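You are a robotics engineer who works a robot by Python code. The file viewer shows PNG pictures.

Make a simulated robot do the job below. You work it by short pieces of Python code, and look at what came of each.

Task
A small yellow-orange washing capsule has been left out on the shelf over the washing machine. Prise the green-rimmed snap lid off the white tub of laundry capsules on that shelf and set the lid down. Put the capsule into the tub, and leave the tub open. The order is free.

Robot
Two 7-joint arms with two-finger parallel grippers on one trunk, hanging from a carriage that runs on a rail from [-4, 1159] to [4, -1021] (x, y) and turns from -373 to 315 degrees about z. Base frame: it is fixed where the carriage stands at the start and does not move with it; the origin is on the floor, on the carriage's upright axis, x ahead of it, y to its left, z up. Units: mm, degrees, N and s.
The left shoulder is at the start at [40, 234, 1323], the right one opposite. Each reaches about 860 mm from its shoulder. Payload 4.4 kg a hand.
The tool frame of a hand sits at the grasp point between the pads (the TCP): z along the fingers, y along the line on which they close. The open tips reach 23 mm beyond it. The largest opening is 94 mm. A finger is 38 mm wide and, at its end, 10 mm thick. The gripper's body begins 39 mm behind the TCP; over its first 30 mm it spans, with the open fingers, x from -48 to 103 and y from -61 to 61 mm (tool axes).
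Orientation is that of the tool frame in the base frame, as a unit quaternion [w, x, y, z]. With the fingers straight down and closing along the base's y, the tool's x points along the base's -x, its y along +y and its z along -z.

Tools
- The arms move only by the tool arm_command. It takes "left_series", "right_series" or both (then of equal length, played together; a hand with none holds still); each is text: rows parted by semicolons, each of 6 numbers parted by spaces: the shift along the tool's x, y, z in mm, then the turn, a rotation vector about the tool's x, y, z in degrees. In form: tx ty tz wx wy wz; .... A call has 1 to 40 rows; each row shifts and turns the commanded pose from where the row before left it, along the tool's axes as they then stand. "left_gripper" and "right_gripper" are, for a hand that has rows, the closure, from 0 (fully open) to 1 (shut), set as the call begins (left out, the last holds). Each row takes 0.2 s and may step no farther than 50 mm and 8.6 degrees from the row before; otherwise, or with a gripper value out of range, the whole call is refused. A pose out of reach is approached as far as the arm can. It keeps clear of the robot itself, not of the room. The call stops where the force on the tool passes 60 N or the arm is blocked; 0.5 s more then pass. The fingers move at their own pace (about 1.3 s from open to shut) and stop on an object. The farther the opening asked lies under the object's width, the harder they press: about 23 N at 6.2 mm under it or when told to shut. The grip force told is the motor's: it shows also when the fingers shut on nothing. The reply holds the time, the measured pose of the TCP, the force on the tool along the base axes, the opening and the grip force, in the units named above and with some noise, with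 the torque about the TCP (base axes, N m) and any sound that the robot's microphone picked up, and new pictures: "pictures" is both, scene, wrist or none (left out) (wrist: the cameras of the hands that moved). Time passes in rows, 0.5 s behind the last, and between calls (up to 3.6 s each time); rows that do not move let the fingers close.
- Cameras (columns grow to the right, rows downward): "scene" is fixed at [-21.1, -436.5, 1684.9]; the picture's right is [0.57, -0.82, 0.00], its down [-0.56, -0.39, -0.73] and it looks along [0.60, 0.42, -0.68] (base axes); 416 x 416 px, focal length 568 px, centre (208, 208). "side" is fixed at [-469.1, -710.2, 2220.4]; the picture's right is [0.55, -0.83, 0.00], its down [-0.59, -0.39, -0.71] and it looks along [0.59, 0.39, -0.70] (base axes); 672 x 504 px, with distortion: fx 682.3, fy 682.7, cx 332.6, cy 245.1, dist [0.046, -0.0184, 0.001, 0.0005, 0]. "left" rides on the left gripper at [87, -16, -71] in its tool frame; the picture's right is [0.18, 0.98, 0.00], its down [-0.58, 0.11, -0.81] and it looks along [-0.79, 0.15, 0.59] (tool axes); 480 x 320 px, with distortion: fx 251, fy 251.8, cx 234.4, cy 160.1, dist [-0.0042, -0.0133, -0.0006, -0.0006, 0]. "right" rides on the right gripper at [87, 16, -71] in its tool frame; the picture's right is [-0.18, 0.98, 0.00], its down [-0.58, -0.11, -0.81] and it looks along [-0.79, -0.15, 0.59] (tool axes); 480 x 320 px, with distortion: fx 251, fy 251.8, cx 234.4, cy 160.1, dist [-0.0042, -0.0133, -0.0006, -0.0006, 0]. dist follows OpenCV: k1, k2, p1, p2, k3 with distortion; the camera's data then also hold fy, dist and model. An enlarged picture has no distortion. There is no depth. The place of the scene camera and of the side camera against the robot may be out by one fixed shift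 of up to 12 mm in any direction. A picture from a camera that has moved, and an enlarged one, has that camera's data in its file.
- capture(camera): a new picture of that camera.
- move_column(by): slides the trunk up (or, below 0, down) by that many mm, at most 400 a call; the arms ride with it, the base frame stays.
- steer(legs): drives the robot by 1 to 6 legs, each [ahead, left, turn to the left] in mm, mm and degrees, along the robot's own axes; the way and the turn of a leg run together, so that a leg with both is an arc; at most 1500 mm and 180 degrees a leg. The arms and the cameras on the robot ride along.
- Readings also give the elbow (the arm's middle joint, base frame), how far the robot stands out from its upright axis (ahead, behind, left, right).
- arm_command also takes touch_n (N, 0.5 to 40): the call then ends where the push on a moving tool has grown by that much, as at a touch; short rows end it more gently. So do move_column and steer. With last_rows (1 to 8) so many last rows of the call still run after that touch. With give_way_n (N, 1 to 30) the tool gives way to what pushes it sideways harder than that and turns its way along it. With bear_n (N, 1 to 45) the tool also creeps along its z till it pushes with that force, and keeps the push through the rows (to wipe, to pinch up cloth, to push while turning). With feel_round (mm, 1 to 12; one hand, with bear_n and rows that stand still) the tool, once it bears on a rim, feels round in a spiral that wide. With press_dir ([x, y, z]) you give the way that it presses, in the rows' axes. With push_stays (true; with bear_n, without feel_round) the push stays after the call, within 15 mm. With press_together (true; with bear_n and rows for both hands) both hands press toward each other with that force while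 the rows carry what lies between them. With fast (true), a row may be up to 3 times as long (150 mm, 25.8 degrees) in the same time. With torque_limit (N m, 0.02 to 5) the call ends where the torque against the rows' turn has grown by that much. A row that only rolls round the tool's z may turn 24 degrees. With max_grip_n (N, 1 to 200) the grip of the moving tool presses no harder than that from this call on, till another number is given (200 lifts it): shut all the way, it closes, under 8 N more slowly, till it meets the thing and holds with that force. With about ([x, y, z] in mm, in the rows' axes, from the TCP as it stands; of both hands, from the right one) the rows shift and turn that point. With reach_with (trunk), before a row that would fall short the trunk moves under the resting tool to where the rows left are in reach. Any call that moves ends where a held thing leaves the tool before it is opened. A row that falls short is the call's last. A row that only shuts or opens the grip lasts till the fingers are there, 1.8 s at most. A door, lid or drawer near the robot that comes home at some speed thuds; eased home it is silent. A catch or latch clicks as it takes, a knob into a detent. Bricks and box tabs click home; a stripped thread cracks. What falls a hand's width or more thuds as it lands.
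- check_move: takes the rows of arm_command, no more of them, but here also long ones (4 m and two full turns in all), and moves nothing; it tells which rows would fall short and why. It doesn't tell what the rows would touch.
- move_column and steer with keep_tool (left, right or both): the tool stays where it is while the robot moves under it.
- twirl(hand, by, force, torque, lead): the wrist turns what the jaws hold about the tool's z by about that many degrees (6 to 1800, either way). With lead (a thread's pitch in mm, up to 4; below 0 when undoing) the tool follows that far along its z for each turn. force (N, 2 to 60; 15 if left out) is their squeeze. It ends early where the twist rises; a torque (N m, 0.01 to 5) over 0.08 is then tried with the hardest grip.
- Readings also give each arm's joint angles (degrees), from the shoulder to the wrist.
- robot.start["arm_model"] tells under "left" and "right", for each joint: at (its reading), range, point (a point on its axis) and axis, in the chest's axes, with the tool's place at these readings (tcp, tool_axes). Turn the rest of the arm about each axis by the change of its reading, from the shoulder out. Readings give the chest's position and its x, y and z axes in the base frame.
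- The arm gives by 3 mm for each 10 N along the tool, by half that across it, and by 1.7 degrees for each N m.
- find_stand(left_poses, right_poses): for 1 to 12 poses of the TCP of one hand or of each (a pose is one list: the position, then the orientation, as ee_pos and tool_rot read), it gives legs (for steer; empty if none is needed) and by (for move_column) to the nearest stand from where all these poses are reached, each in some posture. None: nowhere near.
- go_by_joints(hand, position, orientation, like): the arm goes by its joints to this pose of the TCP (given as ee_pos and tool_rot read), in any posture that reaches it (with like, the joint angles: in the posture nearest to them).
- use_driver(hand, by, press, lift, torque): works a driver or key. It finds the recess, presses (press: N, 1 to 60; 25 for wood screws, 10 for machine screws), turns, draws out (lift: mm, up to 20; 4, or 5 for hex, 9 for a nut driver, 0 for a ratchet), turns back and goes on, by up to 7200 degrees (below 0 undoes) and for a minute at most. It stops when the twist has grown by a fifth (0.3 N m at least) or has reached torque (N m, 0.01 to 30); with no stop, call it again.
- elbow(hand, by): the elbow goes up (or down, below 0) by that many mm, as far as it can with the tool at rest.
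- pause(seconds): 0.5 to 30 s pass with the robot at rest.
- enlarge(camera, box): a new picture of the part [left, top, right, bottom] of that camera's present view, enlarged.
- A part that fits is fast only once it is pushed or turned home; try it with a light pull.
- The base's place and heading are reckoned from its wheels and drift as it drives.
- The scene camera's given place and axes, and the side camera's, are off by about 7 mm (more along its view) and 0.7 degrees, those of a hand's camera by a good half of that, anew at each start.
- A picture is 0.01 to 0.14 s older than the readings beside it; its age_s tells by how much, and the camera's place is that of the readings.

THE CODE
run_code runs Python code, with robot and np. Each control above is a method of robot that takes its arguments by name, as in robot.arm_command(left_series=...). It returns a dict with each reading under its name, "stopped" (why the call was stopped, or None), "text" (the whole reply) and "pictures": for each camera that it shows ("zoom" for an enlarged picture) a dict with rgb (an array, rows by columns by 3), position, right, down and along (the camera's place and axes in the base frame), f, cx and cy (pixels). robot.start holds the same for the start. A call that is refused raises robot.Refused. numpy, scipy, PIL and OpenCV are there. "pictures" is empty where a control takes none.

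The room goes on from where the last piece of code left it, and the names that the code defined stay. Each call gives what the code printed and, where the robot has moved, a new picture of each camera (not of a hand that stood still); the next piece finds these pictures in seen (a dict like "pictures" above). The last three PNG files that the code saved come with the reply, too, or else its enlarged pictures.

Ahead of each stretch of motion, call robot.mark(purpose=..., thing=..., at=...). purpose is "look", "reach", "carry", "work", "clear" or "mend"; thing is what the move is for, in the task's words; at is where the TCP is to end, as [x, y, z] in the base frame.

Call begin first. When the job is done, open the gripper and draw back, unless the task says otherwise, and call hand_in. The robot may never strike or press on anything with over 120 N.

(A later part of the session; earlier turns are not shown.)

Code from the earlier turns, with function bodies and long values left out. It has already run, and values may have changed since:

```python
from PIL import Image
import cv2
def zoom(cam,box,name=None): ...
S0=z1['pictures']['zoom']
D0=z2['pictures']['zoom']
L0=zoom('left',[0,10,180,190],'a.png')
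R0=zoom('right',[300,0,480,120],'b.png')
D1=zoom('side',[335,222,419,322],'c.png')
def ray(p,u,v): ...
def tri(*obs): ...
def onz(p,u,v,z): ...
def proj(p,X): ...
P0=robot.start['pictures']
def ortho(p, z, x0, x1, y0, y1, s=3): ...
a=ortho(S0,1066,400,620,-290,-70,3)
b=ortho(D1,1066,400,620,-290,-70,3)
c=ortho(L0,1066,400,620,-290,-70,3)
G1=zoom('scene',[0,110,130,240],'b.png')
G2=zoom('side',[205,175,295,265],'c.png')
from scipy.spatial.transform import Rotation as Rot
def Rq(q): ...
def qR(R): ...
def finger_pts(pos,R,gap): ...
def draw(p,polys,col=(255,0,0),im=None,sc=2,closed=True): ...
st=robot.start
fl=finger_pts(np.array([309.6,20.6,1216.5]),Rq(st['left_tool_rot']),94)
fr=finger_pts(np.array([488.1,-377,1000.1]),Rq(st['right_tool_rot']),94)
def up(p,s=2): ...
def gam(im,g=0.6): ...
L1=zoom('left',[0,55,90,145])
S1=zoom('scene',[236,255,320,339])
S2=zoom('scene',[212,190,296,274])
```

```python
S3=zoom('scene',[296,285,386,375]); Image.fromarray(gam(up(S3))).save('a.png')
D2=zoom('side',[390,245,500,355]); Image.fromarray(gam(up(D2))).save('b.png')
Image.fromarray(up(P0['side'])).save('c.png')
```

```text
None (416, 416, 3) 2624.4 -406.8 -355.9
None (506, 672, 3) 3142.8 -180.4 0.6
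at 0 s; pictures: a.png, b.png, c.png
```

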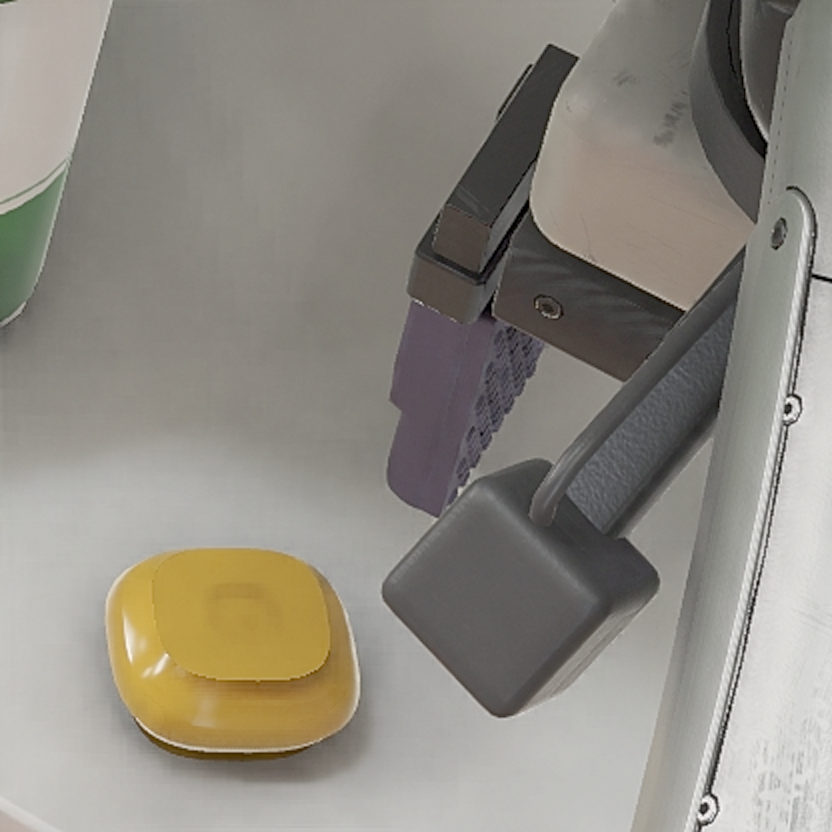

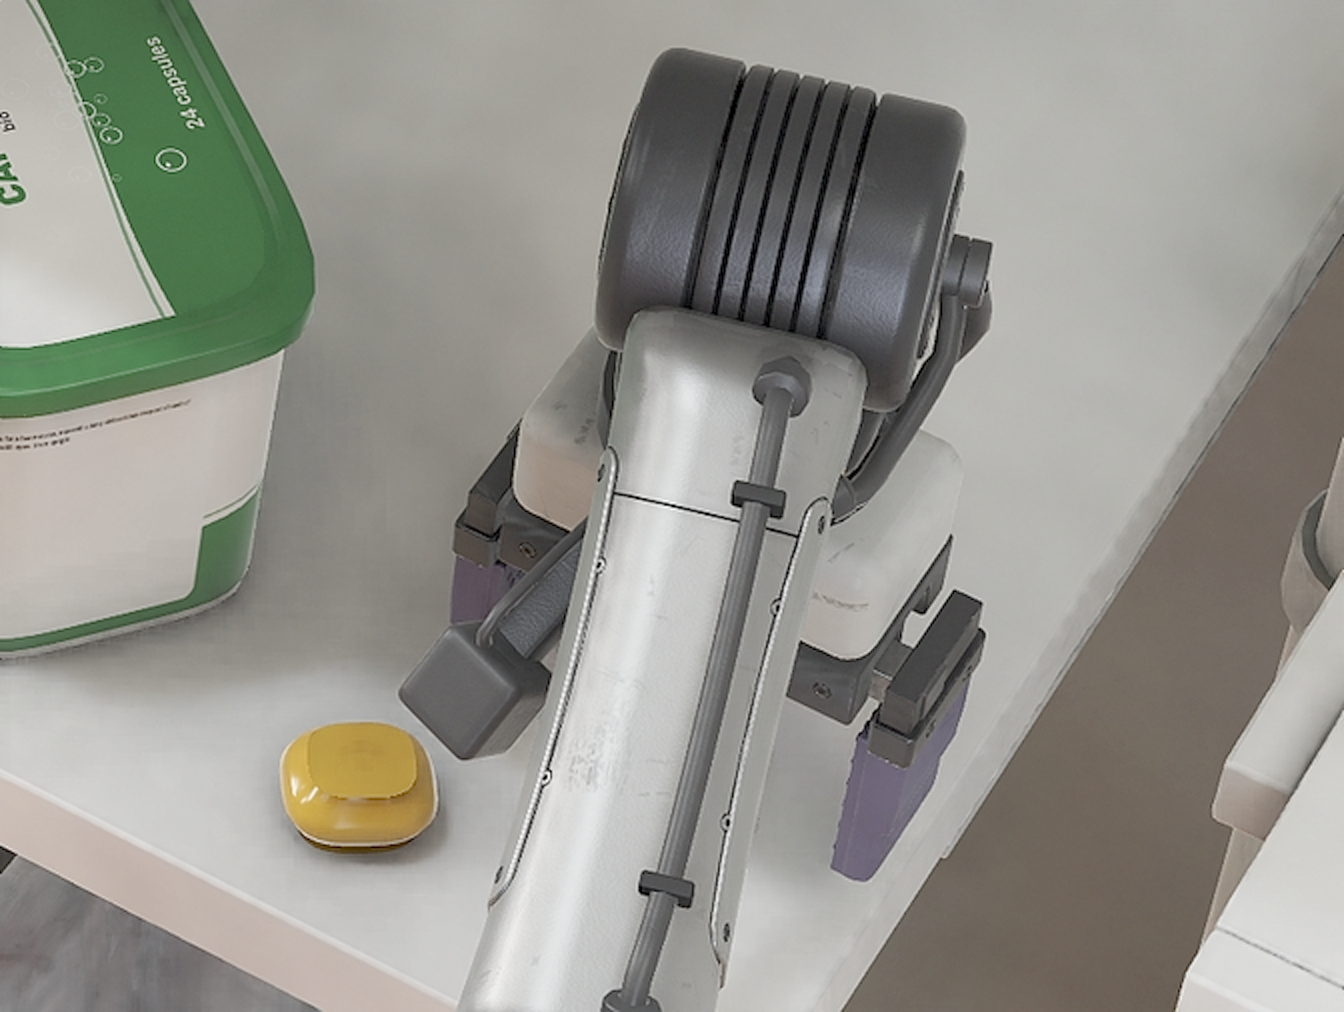

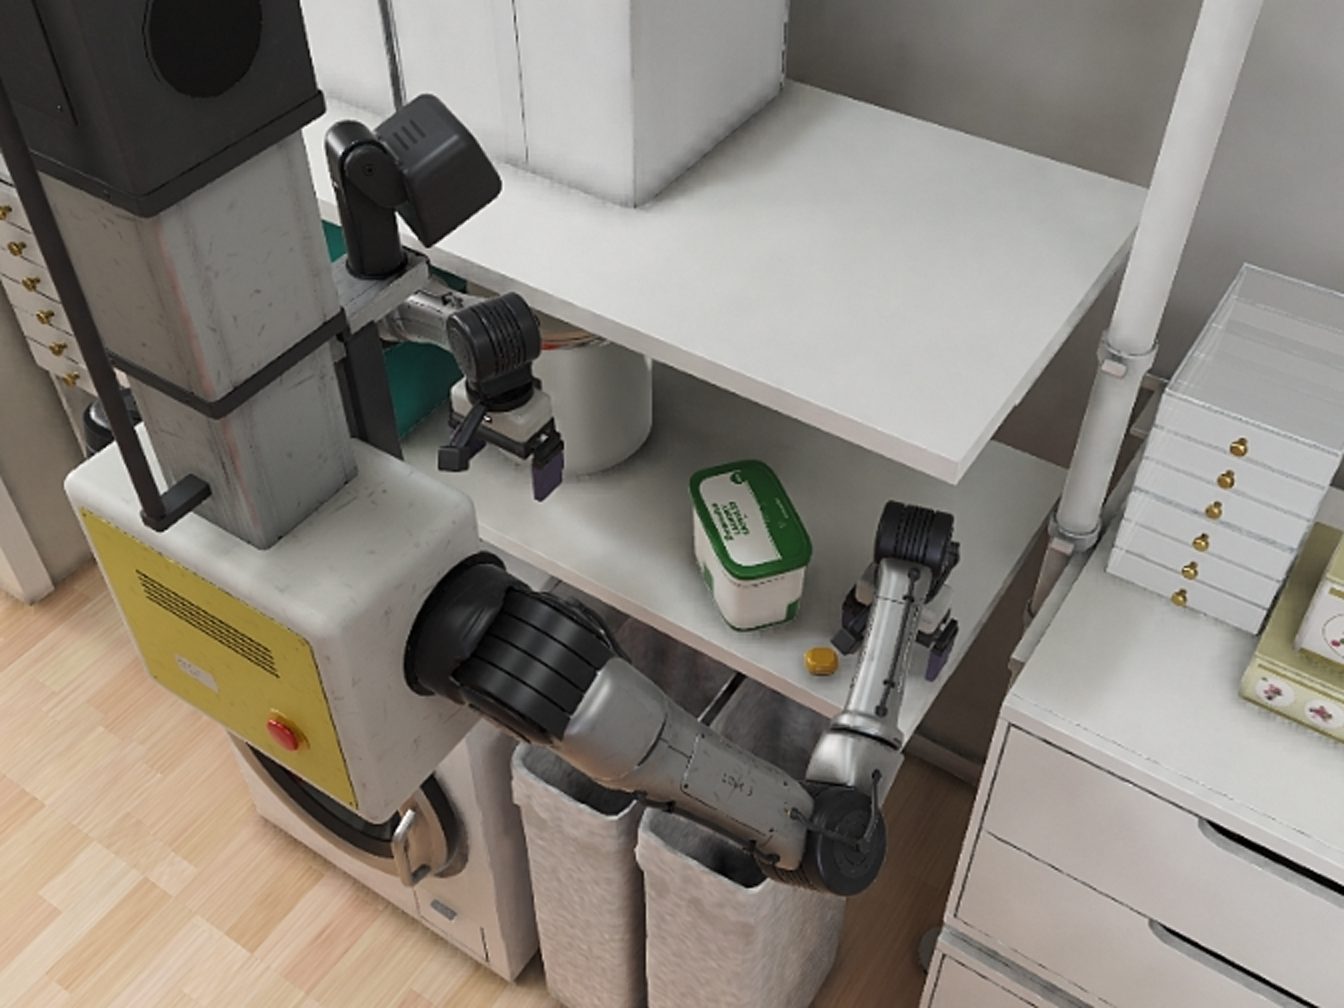

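```python
from scipy.optimize import least_squares
def corr(p,c):
    # c: 3 shift (camera axes), 3 rotation deg (camera axes)
    Rm=np.array([p['right'],p['down'],p['along']]).T
    q=dict(p); q['position']=np.array(p['position'])+Rm@c[:3]
    R2=Rm@Rot.from_rotvec(np.radians(c[3:6])).as_matrix()
    q['right'],q['down'],q['along']=R2.T
    return q
def rrect(cx,cy,yaw,L,W,r,z,n=6):
    pts=[]
    for k,(sx,sy) in enumerate([(1,1),(-1,1),(-1,-1),(1,-1)]):
        for a in np.linspace(k*90,k*90+90,n):
            pts.append([sx*(L/2-r)+r*np.cos(np.radians(a)),sy*(W/2-r)+r*np.sin(np.radians(a))])
    pts=np.array(pts);c,s=np.cos(np.radians(yaw)),np.sin(np.radians(yaw))
    return np.c_[cx+c*pts[:,0]-s*pts[:,1],cy+s*pts[:,0]+c*pts[:,1],np.full(len(pts),z)]
def dpoly(uv,pt,closed=True):
    a=uv if closed else uv[:-1]; b=np.roll(uv,-1,0) if closed else uv[1:]
    d=b-a;t=np.clip(((pt-a)*d).sum(1)/((d*d).sum(1)+1e-9),0,1);e=pt-(a+t[:,None]*d);n=np.linalg.norm(e,axis=1);i=n.argmin()
    return n[i]*np.sign(d[i,0]*e[i,1]-d[i,1]*e[i,0])
h=lambda *a:np.array(a,float)/2-0.25
o=lambda *a:np.array(a,float)
HL=(np.array([309.8,20.9,1216.2]),Rq(st['left_tool_rot'])); HR=(np.array([488.1,-377,1000.1]),Rq(st['right_tool_rot']))
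par=dict(cs=np.zeros(6),cd=np.zeros(6),cl=np.zeros(6),cr=np.zeros(6),sh=np.zeros(3),scr=o(30,42,25,-50),
  bub=o(518,-212,1066),lc=o(470,-238,1066),g1=o(490,-250,980),g2=o(470,-150,980),
  shelf=o(405,-430,935,0),upz=o(1350),tub=o(510,-172,52),lid=o(180,115,28,1068,9),bot=o(160,95,22),topw=o(6))
def pack(d): return np.concatenate([np.ravel(v) for v in d.values()])
def unpack(x,t):
    d={};i=0
    for k,v in t.items(): d[k]=x[i:i+v.size];i+=v.size
    return d
def res0(d):
    r=[]
    C=lambda p,k:corr(p,d[k])
    def pt(p,k,X,uv,s=1.): r.extend((proj(C(p,k),X)[0]-uv)/s)
    def ct(p,k,P,uvs,s=1.,closed=True):
        q=proj(C(p,k),P); r.extend([dpoly(q,u,closed)/s for u in uvs])
    T=lambda H,v:H[0]+H[1]@np.array(v,float)
    xs,y1,y2,zs=d['scr']
    for y,a,b in [(-y1,h(148,440),h(174,486)),(-y2,h(316,451),h(281,478)),(y2,h(668,474),h(575,458)),(y1,h(791,481),h(712,448))]:
        pt(P0['left'],'cl',T(HL,[xs,y,zs]),a,2.5); pt(P0['right'],'cr',T(HR,[xs,y,zs]),b,2.5)
    for p,k,H,y,uv in [(G1,'cs',HL,-y1,h(424,434)),(G1,'cs',HL,-y2,h(354,398)),(G1,'cs',HL,y2,h(191,314)),(G2,'cd',HL,-y1,h(771,567)),(G2,'cd',HL,-y2,h(696,530)),(G2,'cd',HL,y1,h(436,406)),(S3,'cs',HR,y1,h(548,307)),(D2,'cd',HR,y1,h(527,551)),(D2,'cd',HR,-y1,h(822,690))]:
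        pt(p,k,T(H,[xs,y,zs]),uv,1.2)
    for p,k,H,v,uv,s in [(G1,'cs',HL,[19,-47,23],h(546,716),3),(G1,'cs',HL,[19,-57,23],h(583,735),3),(G1,'cs',HL,[-19,-57,23],h(714,622),3),
        (G2,'cd',HL,[19,-47,23],h(862,838),3),(G2,'cd',HL,[19,-57,23],h(903,857),3),(G2,'cd',HL,[-19,-57,23],h(1025,742),3),
        (D2,'cd',HR,[19,-47,23],h(829,870),3),(D2,'cd',HR,[19,-57,23],h(866,887),3),(S3,'cs',HR,[19,47,23],h(438,521),3),
        (P0['left'],'cl',HL,[19,-47,23],h(250,116),4),(P0['left'],'cl',HL,[19,47,23],h(684,184),4),(P0['left'],'cl',HL,[-19,47,23],h(616,290),4),(P0['left'],'cl',HL,[-19,-47,23],h(272,250),4),
        (P0['right'],'cr',HR,[19,47,23],h(653,154),4),(P0['right'],'cr',HR,[19,-47,23],h(261,215),4),(P0['right'],'cr',HR,[-19,-47,23],h(323,306),4),(P0['right'],'cr',HR,[-19,47,23],h(638,272),4)]:
        pt(p,k,T(H,v),uv,s)
    for n,p,k,uv in [('bub',S2,'cs',h(775,564)),('bub',D2,'cd',h(171,160)),('bub',L1,'cl',h(374,560)),('lc',S1,'cs',h(553,189)),('lc',L1,'cl',h(57,355)),('lc',D2,'cd',h(175,316)),
        ('g1',S1,'cs',h(575,537)),('g1',D2,'cd',h(203,529)),('g2',L1,'cl',h(750,93)),('g2',S2,'cs',h(169,803)),('g2',D1,'cd',o(209,291))]:
        pt(p,k,d[n],uv,1.2)
    xe,ye,zsft,ya=d['shelf'];c,s=np.cos(np.radians(ya)),np.sin(np.radians(ya))
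    def SH(z): return np.array([[xe-s*700,ye+c*700,z],[xe,ye,z]]),np.array([[xe+c*30,ye+s*30,z],[xe+c*500,ye+s*500,z]])
    fe,se=SH(zsft)
    ct(S0,'cs',fe,[o(0,262),o(280,415)],1.5,False); ct(D2,'cd',fe,[h(0,768),h(460,992)],1.5,False); ct(D1,'cd',fe,[o(0,382),o(250,503)],1.5,False)
    ct(P0['left'],'cl',np.linspace(fe[0],fe[1]+[0,130,0],30),[h(230,24),h(900,165)],1.5,False)
    ct(P0['right'],'cr',np.linspace(se[0],se[1],30),[h(170,0),h(412,412)],1.5,False)
    fu,su=SH(d['upz'][0]); pt(P0['side'],'cd',fu[1],h(959,463),1); ct(P0['side'],'cd',fu,[h(440,250)],1,False); ct(P0['scene'],'cs',fu,[o(415,155),o(20,12)],1.5,False)
    cx,cy,yaw=d['tub'];L,W,rr,zt,hh=d['lid']
    top=rrect(cx,cy,yaw,L,W,rr,zt); sk=rrect(cx,cy,yaw,L,W,rr,zt-hh); bot=rrect(cx,cy,yaw,*d['bot'],zsft+1)
    ct(S2,'cs',top,[h(105,166),h(150,142),h(300,107),h(480,74),h(580,73),h(680,130),h(760,245),h(825,352)])
    ct(S1,'cs',top,[h(775,50),h(790,110),h(500,290),h(650,250),h(290,327),h(170,298),h(70,180),h(15,60)],2)
    ct(S1,'cs',sk,[h(730,260),h(600,296),h(400,346),h(280,364),h(160,335),h(100,275),h(20,130)])
    ct(S2,'cs',sk,[h(103,400),h(180,590),h(290,825)])
    ct(L1,'cl',sk,[h(90,92),h(210,118),h(400,207),h(580,302)]); ct(L1,'cl',top,[h(5,466),h(150,542),h(370,636)])
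    ct(D1,'cd',top,[o(250,54),o(335,39),o(430,146),o(477,240)],1.5); ct(D1,'cd',sk,[o(400,328),o(310,346),o(235,268),o(183,157)],1.5)
    ct(S1,'cs',bot,[h(40,575),h(100,675),h(170,735),h(240,743),h(400,712),h(550,672),h(615,637)],1.5)
    ct(D1,'cd',bot,[o(305,478),o(380,464),o(435,445),o(235,405)],2)
    ct(L0,'cl',bot,[o(125,34),o(170,55),o(210,82),o(280,134)],1.5)
    ct(R0,'cr',bot,[o(423,175),o(438,137),o(478,92),o(427,205)],3)
    for k,p in (('cs',S0),('cd',D0)):
        Rm=np.array([p['right'],p['down'],p['along']])
        r.extend((d[k][:3]-Rm@d['sh'])/[4,4,7]); r.extend(d[k][3:]/0.45)
    r.extend(d['sh']/6)
    for k in ('cl','cr'): r.extend(d[k][:3]/[2.2,2.2,3.5]); r.extend(d[k][3:]/0.28)
    r.append((d['topw'][0]-6)/5)
    return r
sol=least_squares(lambda x:np.array(res0(unpack(x,par))),pack(par),loss='soft_l1')
F=unpack(sol.x,par); sd=unpack(np.sqrt(np.diag(np.linalg.inv(sol.jac.T@sol.jac))),par)
np.set_printoptions(suppress=True,precision=2,linewidth=150)
for k in F: print(k,F[k],sd[k])
print(sol.cost,len(sol.fun),np.where(abs(sol.fun)>2.5)[0],sol.fun[abs(sol.fun)>2.5])
def tubpolys(F):
    cx,cy,yaw=F['tub'];L,W,rr,zt,hh=F['lid']
    return [rrect(cx,cy,yaw,L,W,rr,zt),rrect(cx,cy,yaw,L,W,rr,zt-hh),rrect(cx,cy,yaw,*F['bot'],F['shelf'][2]+1)]
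Image.fromarray(draw(corr(S0,F['cs']),tubpolys(F))).save('a.png')
Image.fromarray(draw(corr(D1,F['cd']),tubpolys(F))).save('b.png')
Image.fromarray(draw(corr(L0,F['cl']),tubpolys(F))).save('c.png')
```

```text
cs [-10.11   3.58  -6.91  -0.2    0.35  -0.26] [3.65 2.96 1.46 0.23 0.27 0.09]
cd [-9.71 -0.85  1.99 -0.33 -0.1  -0.06] [5.38 5.08 2.35 0.2  0.21 0.07]
cl [ 2.11  1.22  3.39 -0.01 -0.62  0.25] [0.53 0.6  0.99 0.2  0.29 0.18]
cr [ 1.32 -0.83 -7.84 -0.04  0.63  0.18] [0.83 0.69 1.13 0.27 0.45 0.26]
sh [-6.19  6.03  0.08] [5.01 5.22 4.16]
scr [ 26.85  38.95  21.33 -48.6 ] [0.62 0.26 0.27 0.73]
bub [ 507.45 -209.3  1069.92] [1.68 0.8  1.83]
lc [ 462.79 -236.49 1069.9 ] [1.5  0.68 1.76]
g1 [ 468.14 -247.15  990.36] [5.87 2.42 7.96]
g2 [ 447.12 -142.54 1025.53] [1.47 0.89 1.88]
shelf [ 399.87 -430.02  956.46    0.66] [1.96 2.91 2.22 0.29]
upz [1377.07] [2.18]
tub [ 499.5  -170.97   51.5 ] [1.62 0.88 0.29]
lid [ 178.3   107.78   29.11 1070.62    7.84] [1.08 0.52 0.76 1.77 0.47]
bot [161.02  95.77  25.51] [2.   1.48 1.54]
topw [6.] [5.]
131.43138358411363 193 [ 85  87  95  96  97  98 110 127 132 147] [ 40.29   3.84  -2.71   3.08 -40.17  -3.73  -2.52   3.78  -3.04  -3.01]
at 0 s; pictures: a.png, b.png, c.png
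```

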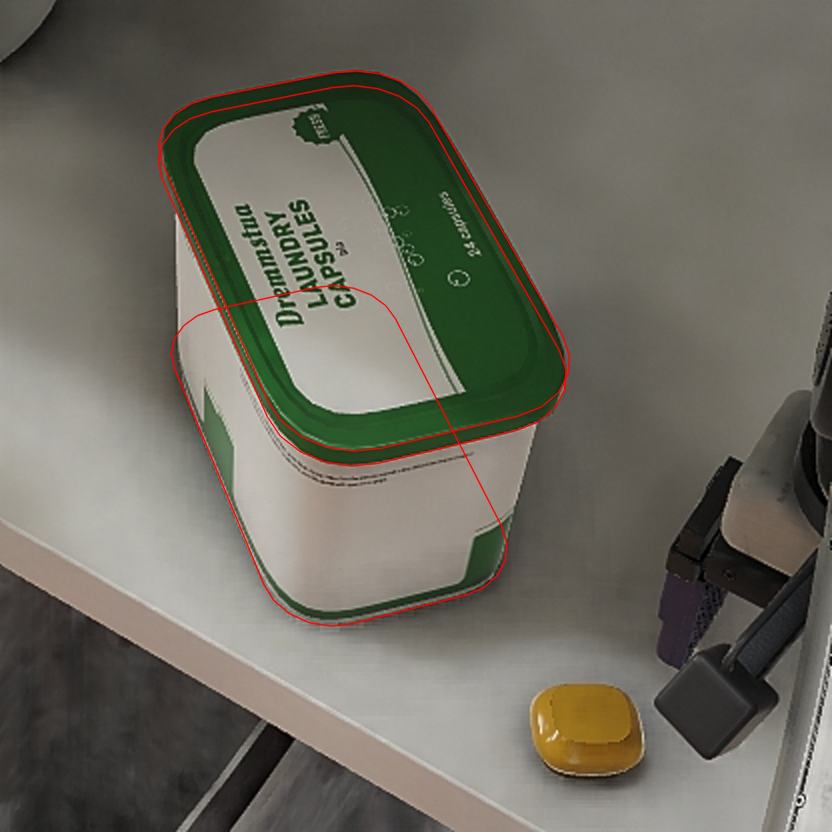

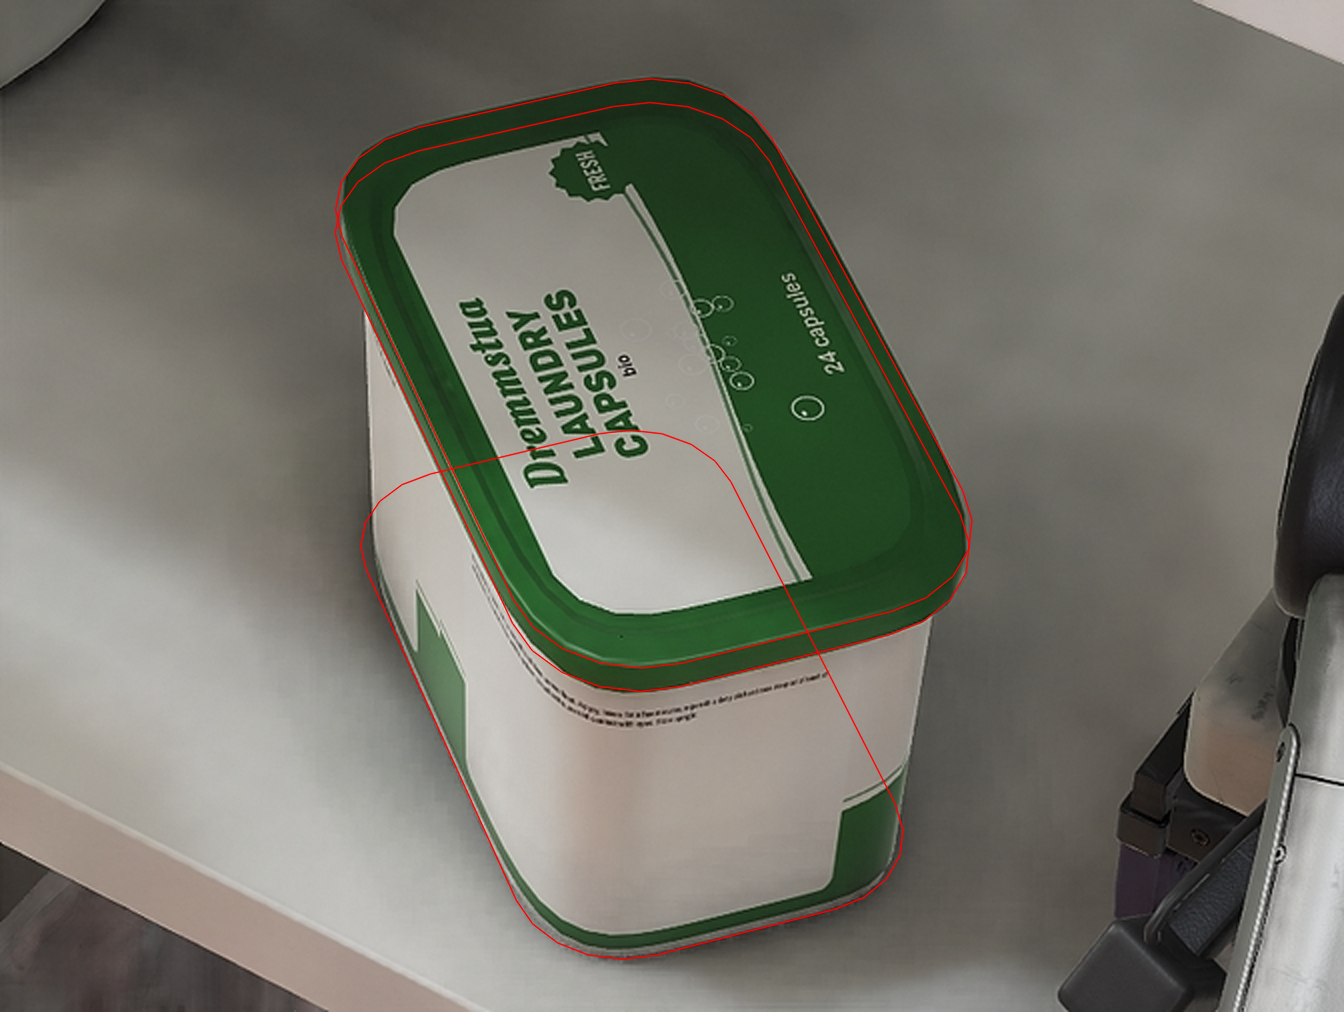

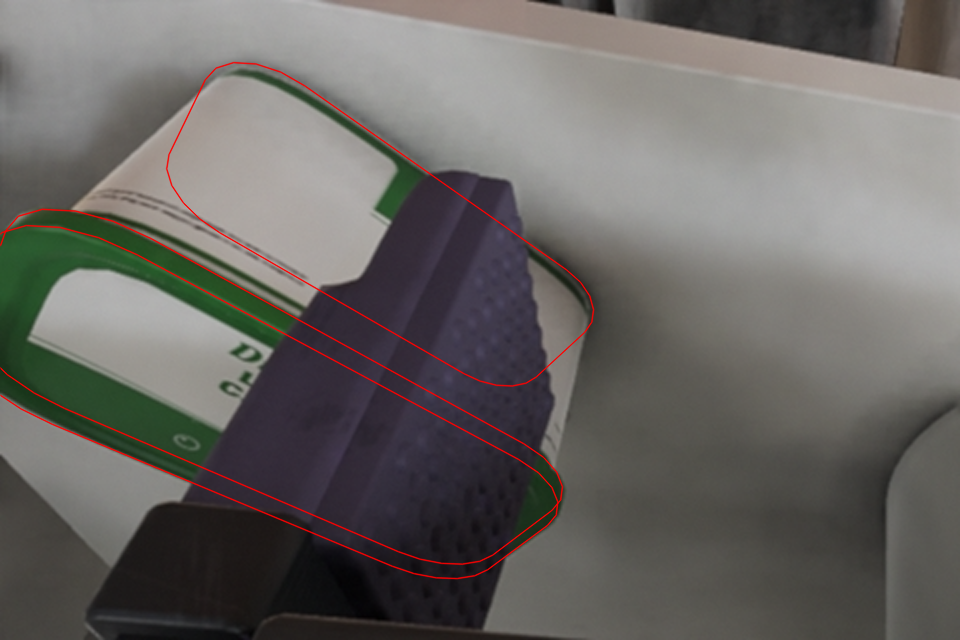

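```python
L2=zoom('left',[10,10,100,70]); Image.fromarray(gam(up(L2))).save('a.png')
L3=zoom('left',[90,65,190,175]); Image.fromarray(gam(up(L3))).save('b.png')
S4=zoom('scene',[200,235,290,325]); Image.fromarray(gam(up(S4))).save('c.png')
```

```text
None (320, 480, 3) 1272.7 1163.3 775.8
None (320, 480, 3) 729.9 515.2 276.5
None (416, 416, 3) 2624.4 37.0 -124.8
at 0 s; pictures: a.png, b.png, c.png
```

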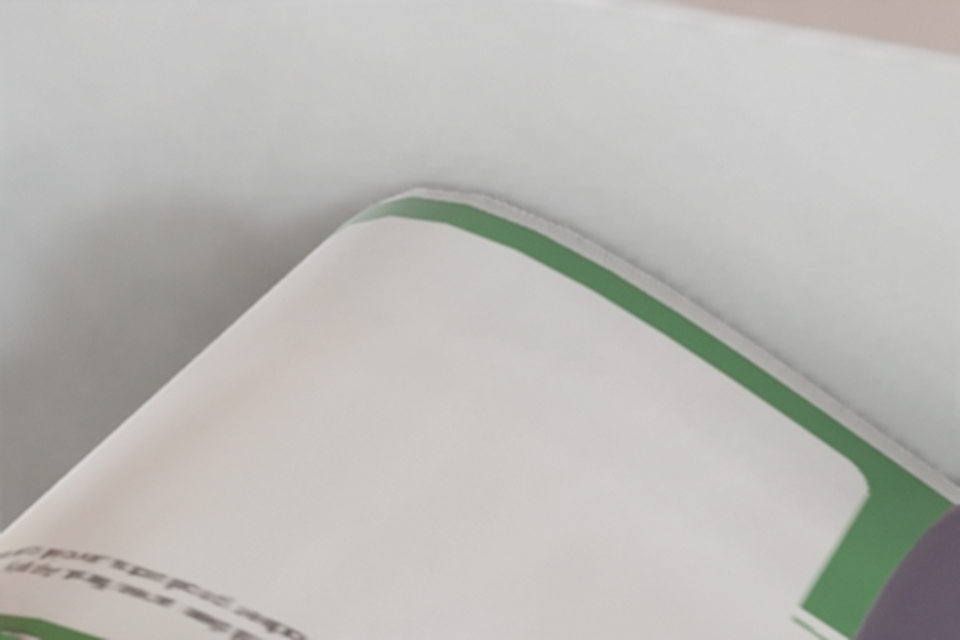

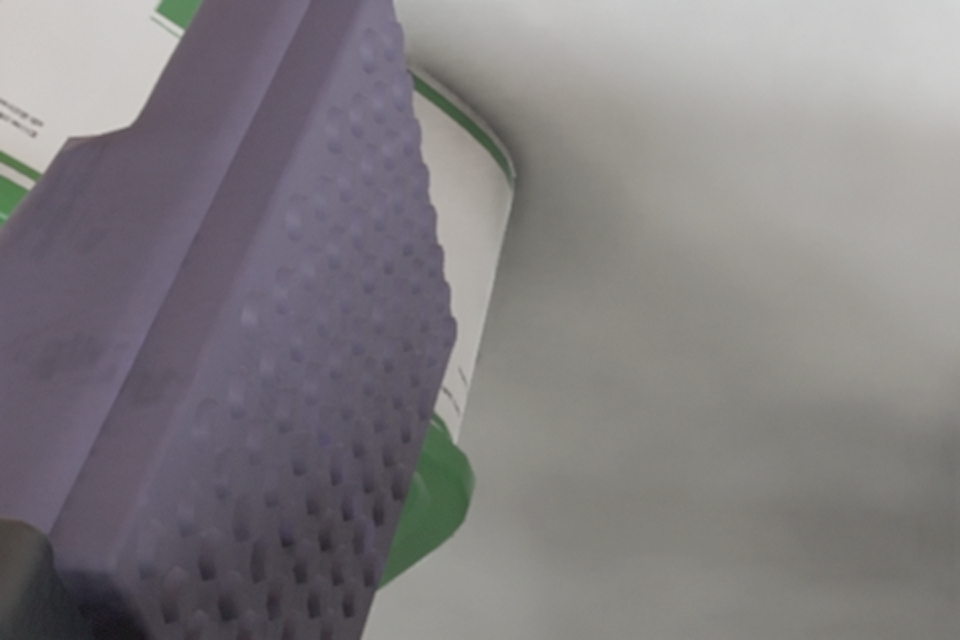

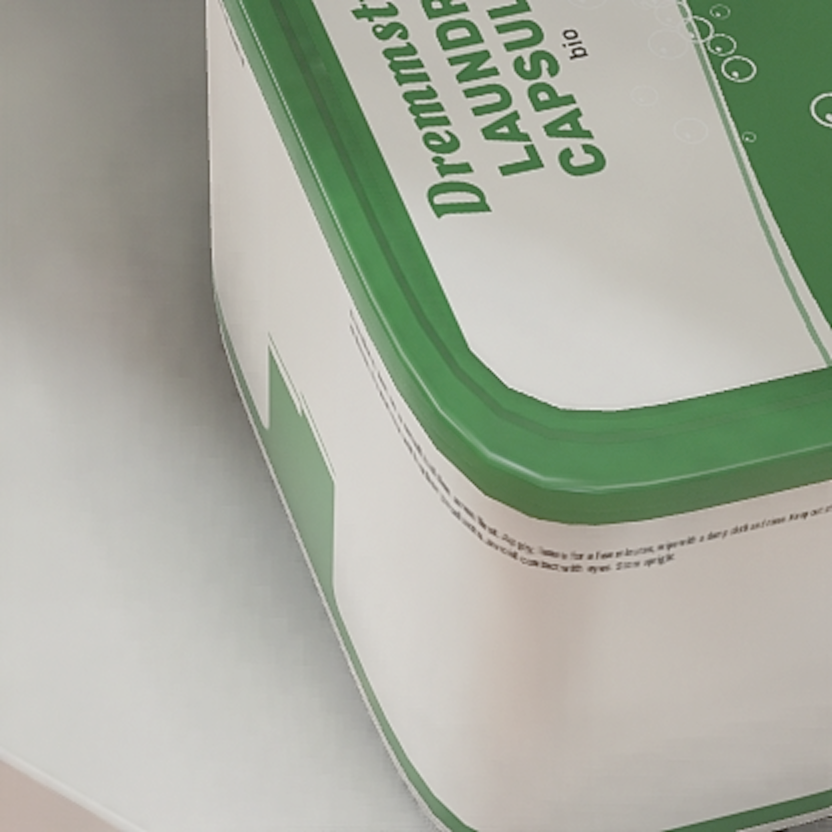

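```python
from scipy.spatial import ConvexHull
def res1(d):
    r=[]
    C=lambda p,k:corr(p,d[k])
    def pt(p,k,X,uv,s=1.): r.extend((proj(C(p,k),X)[0]-uv)/s)
    def ct(p,k,P,uvs,s=1.,closed=True,hull=False):
        q=proj(C(p,k),P)
        if hull: q=q[ConvexHull(q).vertices]
        r.extend([dpoly(q,u,closed)/s for u in uvs])
    T=lambda H,v:H[0]+H[1]@np.array(v,float)
    xs,y1,y2,zs=d['scr']
    for y,a,b in [(-y1,h(148,440),h(174,486)),(-y2,h(316,451),h(281,478)),(y2,h(668,474),h(575,458)),(y1,h(791,481),h(712,448))]:
        pt(P0['left'],'cl',T(HL,[xs,y,zs]),a,2.5); pt(P0['right'],'cr',T(HR,[xs,y,zs]),b,2.5)
    for p,k,H,y,uv in [(G1,'cs',HL,-y1,h(424,434)),(G1,'cs',HL,-y2,h(354,398)),(G1,'cs',HL,y2,h(191,314)),(G2,'cd',HL,-y1,h(771,567)),(G2,'cd',HL,-y2,h(696,530)),(G2,'cd',HL,y1,h(436,406)),(S3,'cs',HR,y1,h(548,307)),(D2,'cd',HR,y1,h(527,551)),(D2,'cd',HR,-y1,h(822,690))]:
        pt(p,k,T(H,[xs,y,zs]),uv,1.5)
    for p,k,H,v,uv,s in [(G1,'cs',HL,[19,-47,23],h(546,716),3),(G1,'cs',HL,[19,-57,23],h(583,735),3),(G1,'cs',HL,[-19,-57,23],h(714,622),3),
        (G2,'cd',HL,[19,-47,23],h(862,838),3),(G2,'cd',HL,[19,-57,23],h(903,857),3),(G2,'cd',HL,[-19,-57,23],h(1025,742),3),
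        (D2,'cd',HR,[19,-47,23],h(829,870),3),(D2,'cd',HR,[19,-57,23],h(866,887),3),(S3,'cs',HR,[19,47,23],h(438,521),3),
        (P0['left'],'cl',HL,[19,-47,23],h(250,116),4),(P0['left'],'cl',HL,[19,47,23],h(684,184),4),(P0['left'],'cl',HL,[-19,47,23],h(616,290),4),(P0['left'],'cl',HL,[-19,-47,23],h(272,250),4),
        (P0['right'],'cr',HR,[19,47,23],h(653,154),4),(P0['right'],'cr',HR,[19,-47,23],h(261,215),4),(P0['right'],'cr',HR,[-19,-47,23],h(323,306),4),(P0['right'],'cr',HR,[-19,47,23],h(638,272),4)]:
        pt(p,k,T(H,v),uv,s)
    for n,p,k,uv in [('bub',S2,'cs',h(775,564)),('bub',D2,'cd',h(171,160)),('bub',L1,'cl',h(374,560)),('lc',S1,'cs',h(553,189)),('lc',L1,'cl',h(57,355)),('lc',D2,'cd',h(175,316)),
        ('g1',S1,'cs',h(575,537)),('g1',D2,'cd',h(203,529)),('g2',L2,'cl',h(801,606)),('g2',S4,'cs',h(334,486)),('g2',D1,'cd',h(465,684))]:
        pt(p,k,d[n],uv,1.2)
    xe,ye,zsft,ya=d['shelf'];c,s=np.cos(np.radians(ya)),np.sin(np.radians(ya))
    def SH(z): return np.array([[xe-s*700,ye+c*700,z],[xe,ye,z]]),np.array([[xe+c*0,ye+s*0,z],[xe+c*500,ye+s*500,z]])
    fe,se=SH(zsft)
    ct(S0,'cs',fe,[o(0,260),o(271,415)],1.5,False); ct(S4,'cs',fe,[h(0,752),h(135,830)],1.5,False); ct(D2,'cd',fe,[h(0,768),h(460,992)],1.5,False); ct(D1,'cd',fe,[o(0,382),o(245,503)],1.5,False)
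    ct(P0['left'],'cl',np.linspace(fe[0],fe[1]+[0,130,0],30),[h(900,163)],2.5,False); ct(L0,'cl',np.linspace(fe[0],fe[1]+[0,130,0],30),[h(400,15),h(950,115)],1.5,False)
    ct(P0['right'],'cr',np.linspace(se[0],se[1],30),[h(170,0),h(412,412)],1.5,False)
    fu,su=SH(d['upz'][0]); pt(P0['side'],'cd',fu[1],h(959,463),1); ct(P0['side'],'cd',fu,[h(440,250)],2,False); ct(P0['scene'],'cs',fu,[o(415,155),o(20,12)],3,False)
    cx,cy,yaw=d['tub'];L,W,rr,zt,hh=d['lid'];ov=d['topw'][0]
    top=rrect(cx,cy,yaw,L-1,W-1,rr,zt); sk=rrect(cx,cy,yaw,L,W,rr,zt-hh); bot=rrect(cx,cy,yaw,*d['bot'],zsft+1)
    body=np.vstack([bot,rrect(cx,cy,yaw,L-2*ov,W-2*ov,rr-ov,zt-hh)])
    ct(S2,'cs',top,[h(105,166),h(150,142),h(300,107),h(480,74),h(580,73),h(680,130),h(760,245),h(825,352)])
    ct(S1,'cs',top,[h(775,50),h(790,110),h(290,325),h(170,296),h(70,180),h(15,60)],2)
    ct(S1,'cs',sk,[h(730,260),h(600,296),h(400,346),h(280,364),h(160,335),h(100,275),h(20,130)])
    ct(S2,'cs',sk,[h(103,400),h(180,590),h(290,825)])
    ct(L1,'cl',sk,[h(90,92),h(210,118),h(400,207),h(580,302)]); ct(L1,'cl',top,[h(5,466),h(150,542),h(370,636)])
    ct(L3,'cl',np.vstack([top,sk]),[h(466,458),h(475,485),h(465,520),h(400,577)],1,hull=True)
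    ct(D1,'cd',top,[o(250,54),o(335,39),o(430,146),o(477,240)],1.5); ct(D1,'cd',sk,[o(400,328),o(310,346),o(235,268),o(183,157)],1.5)
    ct(S1,'cs',body,[h(40,575),h(100,675),h(170,735),h(240,743),h(400,712),h(550,672),h(615,637),h(640,590),h(668,475),h(722,268)],1.2,hull=True)
    ct(S4,'cs',body,[h(206,10),h(213,290),h(222,355),h(262,457),h(370,718),h(420,812)],1.2,hull=True)
    ct(D1,'cd',body,[o(305,478),o(380,464),o(435,445),o(235,405),o(466,312),o(183,165),o(186,265)],2,hull=True)
    ct(L2,'cl',body,[h(5,528),h(340,229),h(418,187),h(480,194),h(570,230),h(750,339),h(950,474)],1,hull=True)
    ct(L3,'cl',body,[h(415,64),h(480,117),h(517,178),h(459,440)],1,hull=True)
    ct(L1,'cl',body,[h(146,92)],1,hull=True)
    ct(R0,'cr',bot,[o(423,175),o(438,137),o(478,92),o(427,205)],3)
    for k,p in (('cs',S0),('cd',D0)):
        Rm=np.array([p['right'],p['down'],p['along']])
        r.extend((d[k][:3]-Rm@d['sh'])/[4,4,7]); r.extend(d[k][3:]/0.45)
    r.extend(d['sh']/6)
    for k in ('cl','cr'): r.extend(d[k][:3]/[2.2,2.2,4]); r.extend(d[k][3:]/0.3)
    r.append((d['topw'][0]-6)/5); r.append(ya/0.5)
    return r
sol=least_squares(lambda x:np.array(res1(unpack(x,par))),sol.x,loss='soft_l1')
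F=unpack(sol.x,par); sd=unpack(np.sqrt(np.diag(np.linalg.inv(sol.jac.T@sol.jac))),par)
for k in F: print(k,F[k],sd[k])
print(sol.cost,len(sol.fun),np.where(abs(sol.fun)>2.5)[0],sol.fun[abs(sol.fun)>2.5])
Image.fromarray(draw(corr(S0,F['cs']),tubpolys(F))).save('a.png')
Image.fromarray(draw(corr(L0,F['cl']),tubpolys(F))).save('b.png')
zs=F['shelf'][2]
Image.fromarray(np.hstack([ortho(corr(P0['scene'],F['cs']),zs,350,900,-480,350,1),ortho(corr(P0['side'],F['cd']),zs,350,900,-480,350,1)])).save('c.png')
```

```text
cs [-6.31  8.8  -8.25  0.21  0.09 -0.16] [2.45 1.99 1.24 0.15 0.18 0.08]
cd [-4.1   5.22 -0.54 -0.08 -0.31 -0.03] [4.48 3.85 2.16 0.15 0.17 0.07]
cl [ 1.59  1.13  3.31  0.01 -0.29  0.22] [0.44 0.57 0.99 0.13 0.19 0.11]
cr [ 1.84 -1.03 -8.47  0.09  0.22  0.12] [0.62 0.7  1.09 0.29 0.29 0.22]
sh [-7.64  0.22 -2.11] [4.74 3.84 4.09]
scr [ 26.74  39.17  21.49 -48.52] [0.64 0.28 0.29 0.74]
bub [ 509.16 -208.38 1068.6 ] [1.23 0.63 1.4 ]
lc [ 464.33 -235.79 1068.49] [1.13 0.55 1.35]
g1 [ 470.99 -245.5   987.27] [6.06 2.53 8.2 ]
g2 [ 452.09 -153.23  992.55] [1.12 0.67 1.49]
shelf [ 402.   -431.54  952.07    0.46] [1.62 1.52 1.54 0.24]
upz [1373.81] [2.42]
tub [ 501.92 -169.65   51.3 ] [1.14 0.65 0.23]
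lid [ 181.19  108.83   29.55 1069.06    7.35] [0.71 0.46 0.69 1.36 0.5 ]
bot [158.85  95.26  27.02] [0.77 0.67 0.99]
topw [6.72] [0.33]
77.63330801031739 219 [ 95  98 113 128 133 152 162 178 180] [ -2.56 -25.93  -2.68   3.38  -2.79   3.51   3.1    3.64  -3.72]
at 0 s; pictures: a.png, b.png, c.png
```

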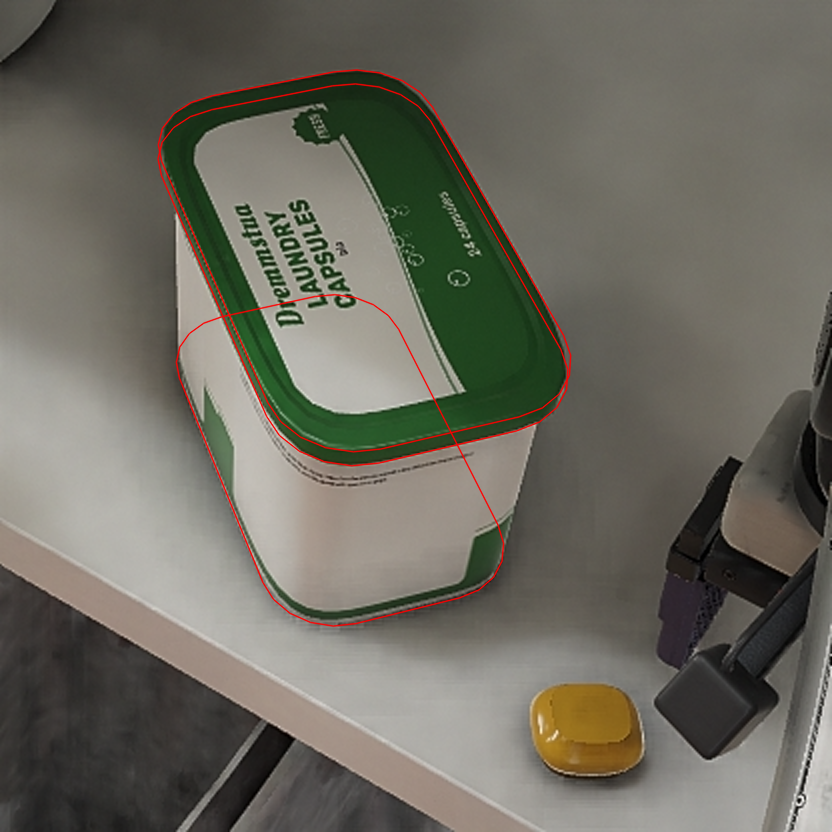

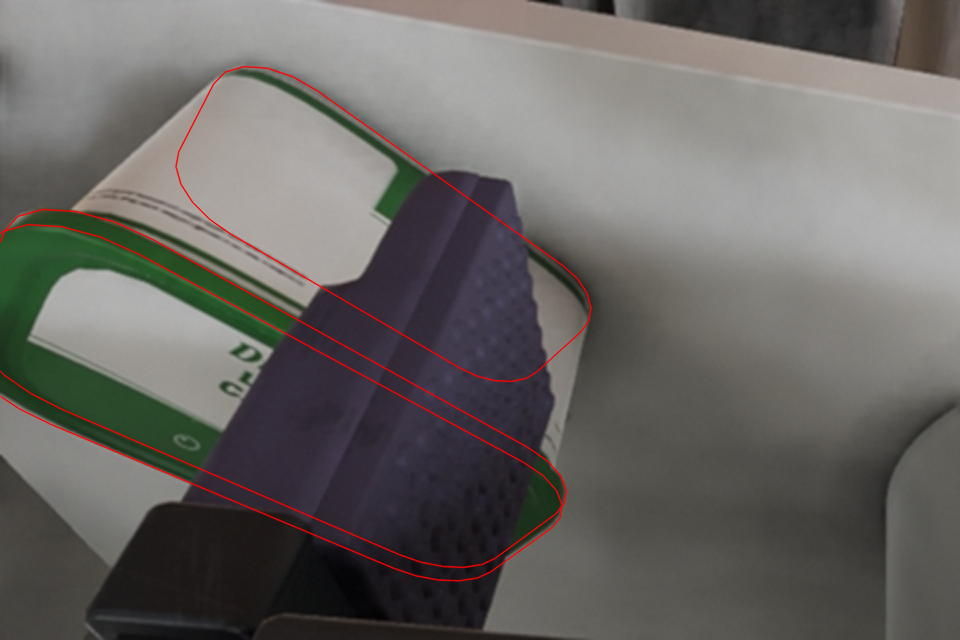

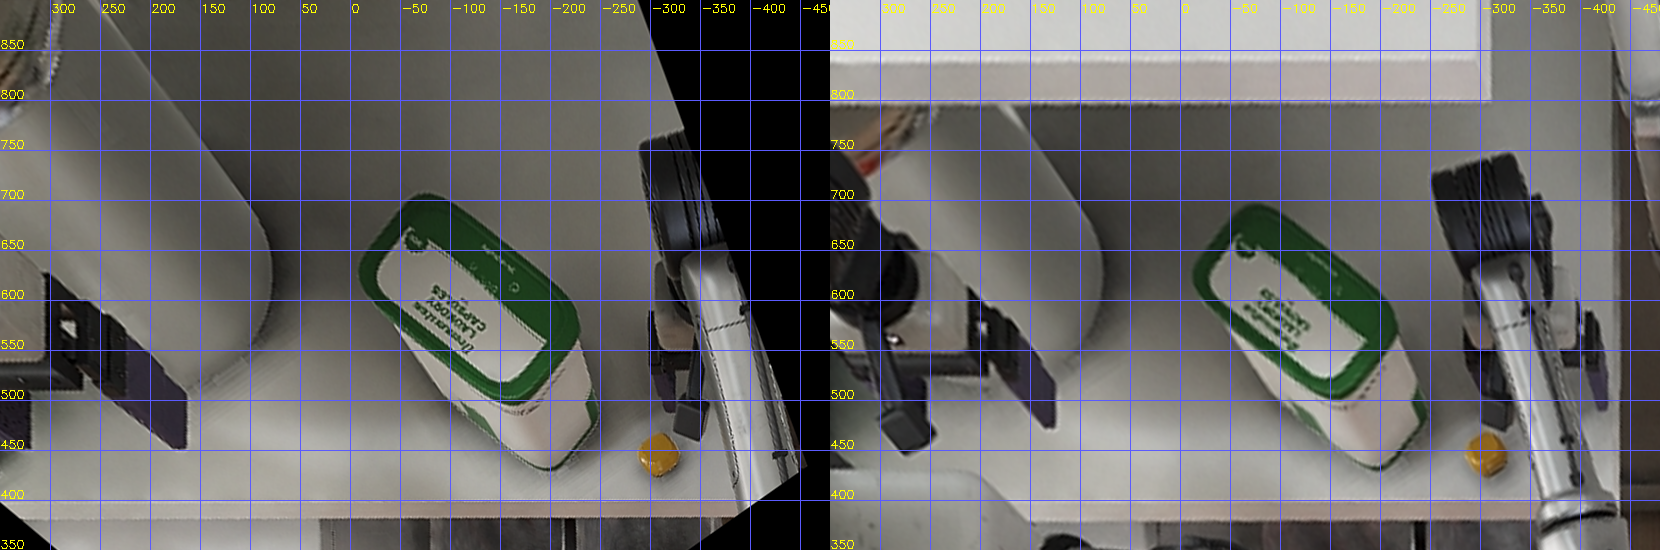

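```python
def ortho_uv(p,z,c,yaw,U=110,V=75,s=5,grid=10):
    us=np.arange(-U,U,1/s); vs=np.arange(V,-V,-1/s)
    Vv,Uu=np.meshgrid(vs,us,indexing='ij'); cs,sn=np.cos(np.radians(yaw)),np.sin(np.radians(yaw))
    X=c[0]+cs*Uu-sn*Vv;Y=c[1]+sn*Uu+cs*Vv
    uv=proj(p,np.c_[X.ravel(),Y.ravel(),np.full(X.size,z)]).astype(np.float32)
    im=gam(cv2.remap(np.ascontiguousarray(p['rgb']),uv[:,0].reshape(X.shape),uv[:,1].reshape(X.shape),cv2.INTER_CUBIC))
    ov=im.copy()
    for u in range(-U//grid*grid,U,grid):
        cv2.line(ov,(int((u+U)*s),0),(int((u+U)*s),im.shape[0]),(0,0,255),1)
    for v in range(-V//grid*grid,V,grid):
        cv2.line(ov,(0,int((V-v)*s)),(im.shape[1],int((V-v)*s)),(0,0,255),1)
    im=cv2.addWeighted(im,0.65,ov,0.35,0)
    for u in range(-U//grid*grid,U,grid): cv2.putText(im,str(u),(int((u+U)*s)+1,12),0,0.4,(255,255,0),1)
    for v in range(-V//grid*grid,V,grid): cv2.putText(im,str(v),(0,int((V-v)*s)-2),0,0.4,(255,255,0),1)
    return im
S5=zoom('scene',[200,192,340,332])
c=F['tub'][:2];yaw=F['tub'][2]
Image.fromarray(ortho_uv(corr(D1,F['cd']),1068.6,c,yaw)).save('a.png')
Image.fromarray(ortho_uv(corr(D1,F['cd']),953,c,yaw)).save('b.png')
Image.fromarray(np.vstack([ortho_uv(corr(L0,F['cl']),953,c,yaw,s=4),ortho_uv(corr(P0['right'],F['cr']),953,c,yaw,s=4)])).save('c.png')
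```

```text
None (416, 416, 3) 1687.1 23.8 47.5
at 0 s; pictures: a.png, b.png, c.png
```

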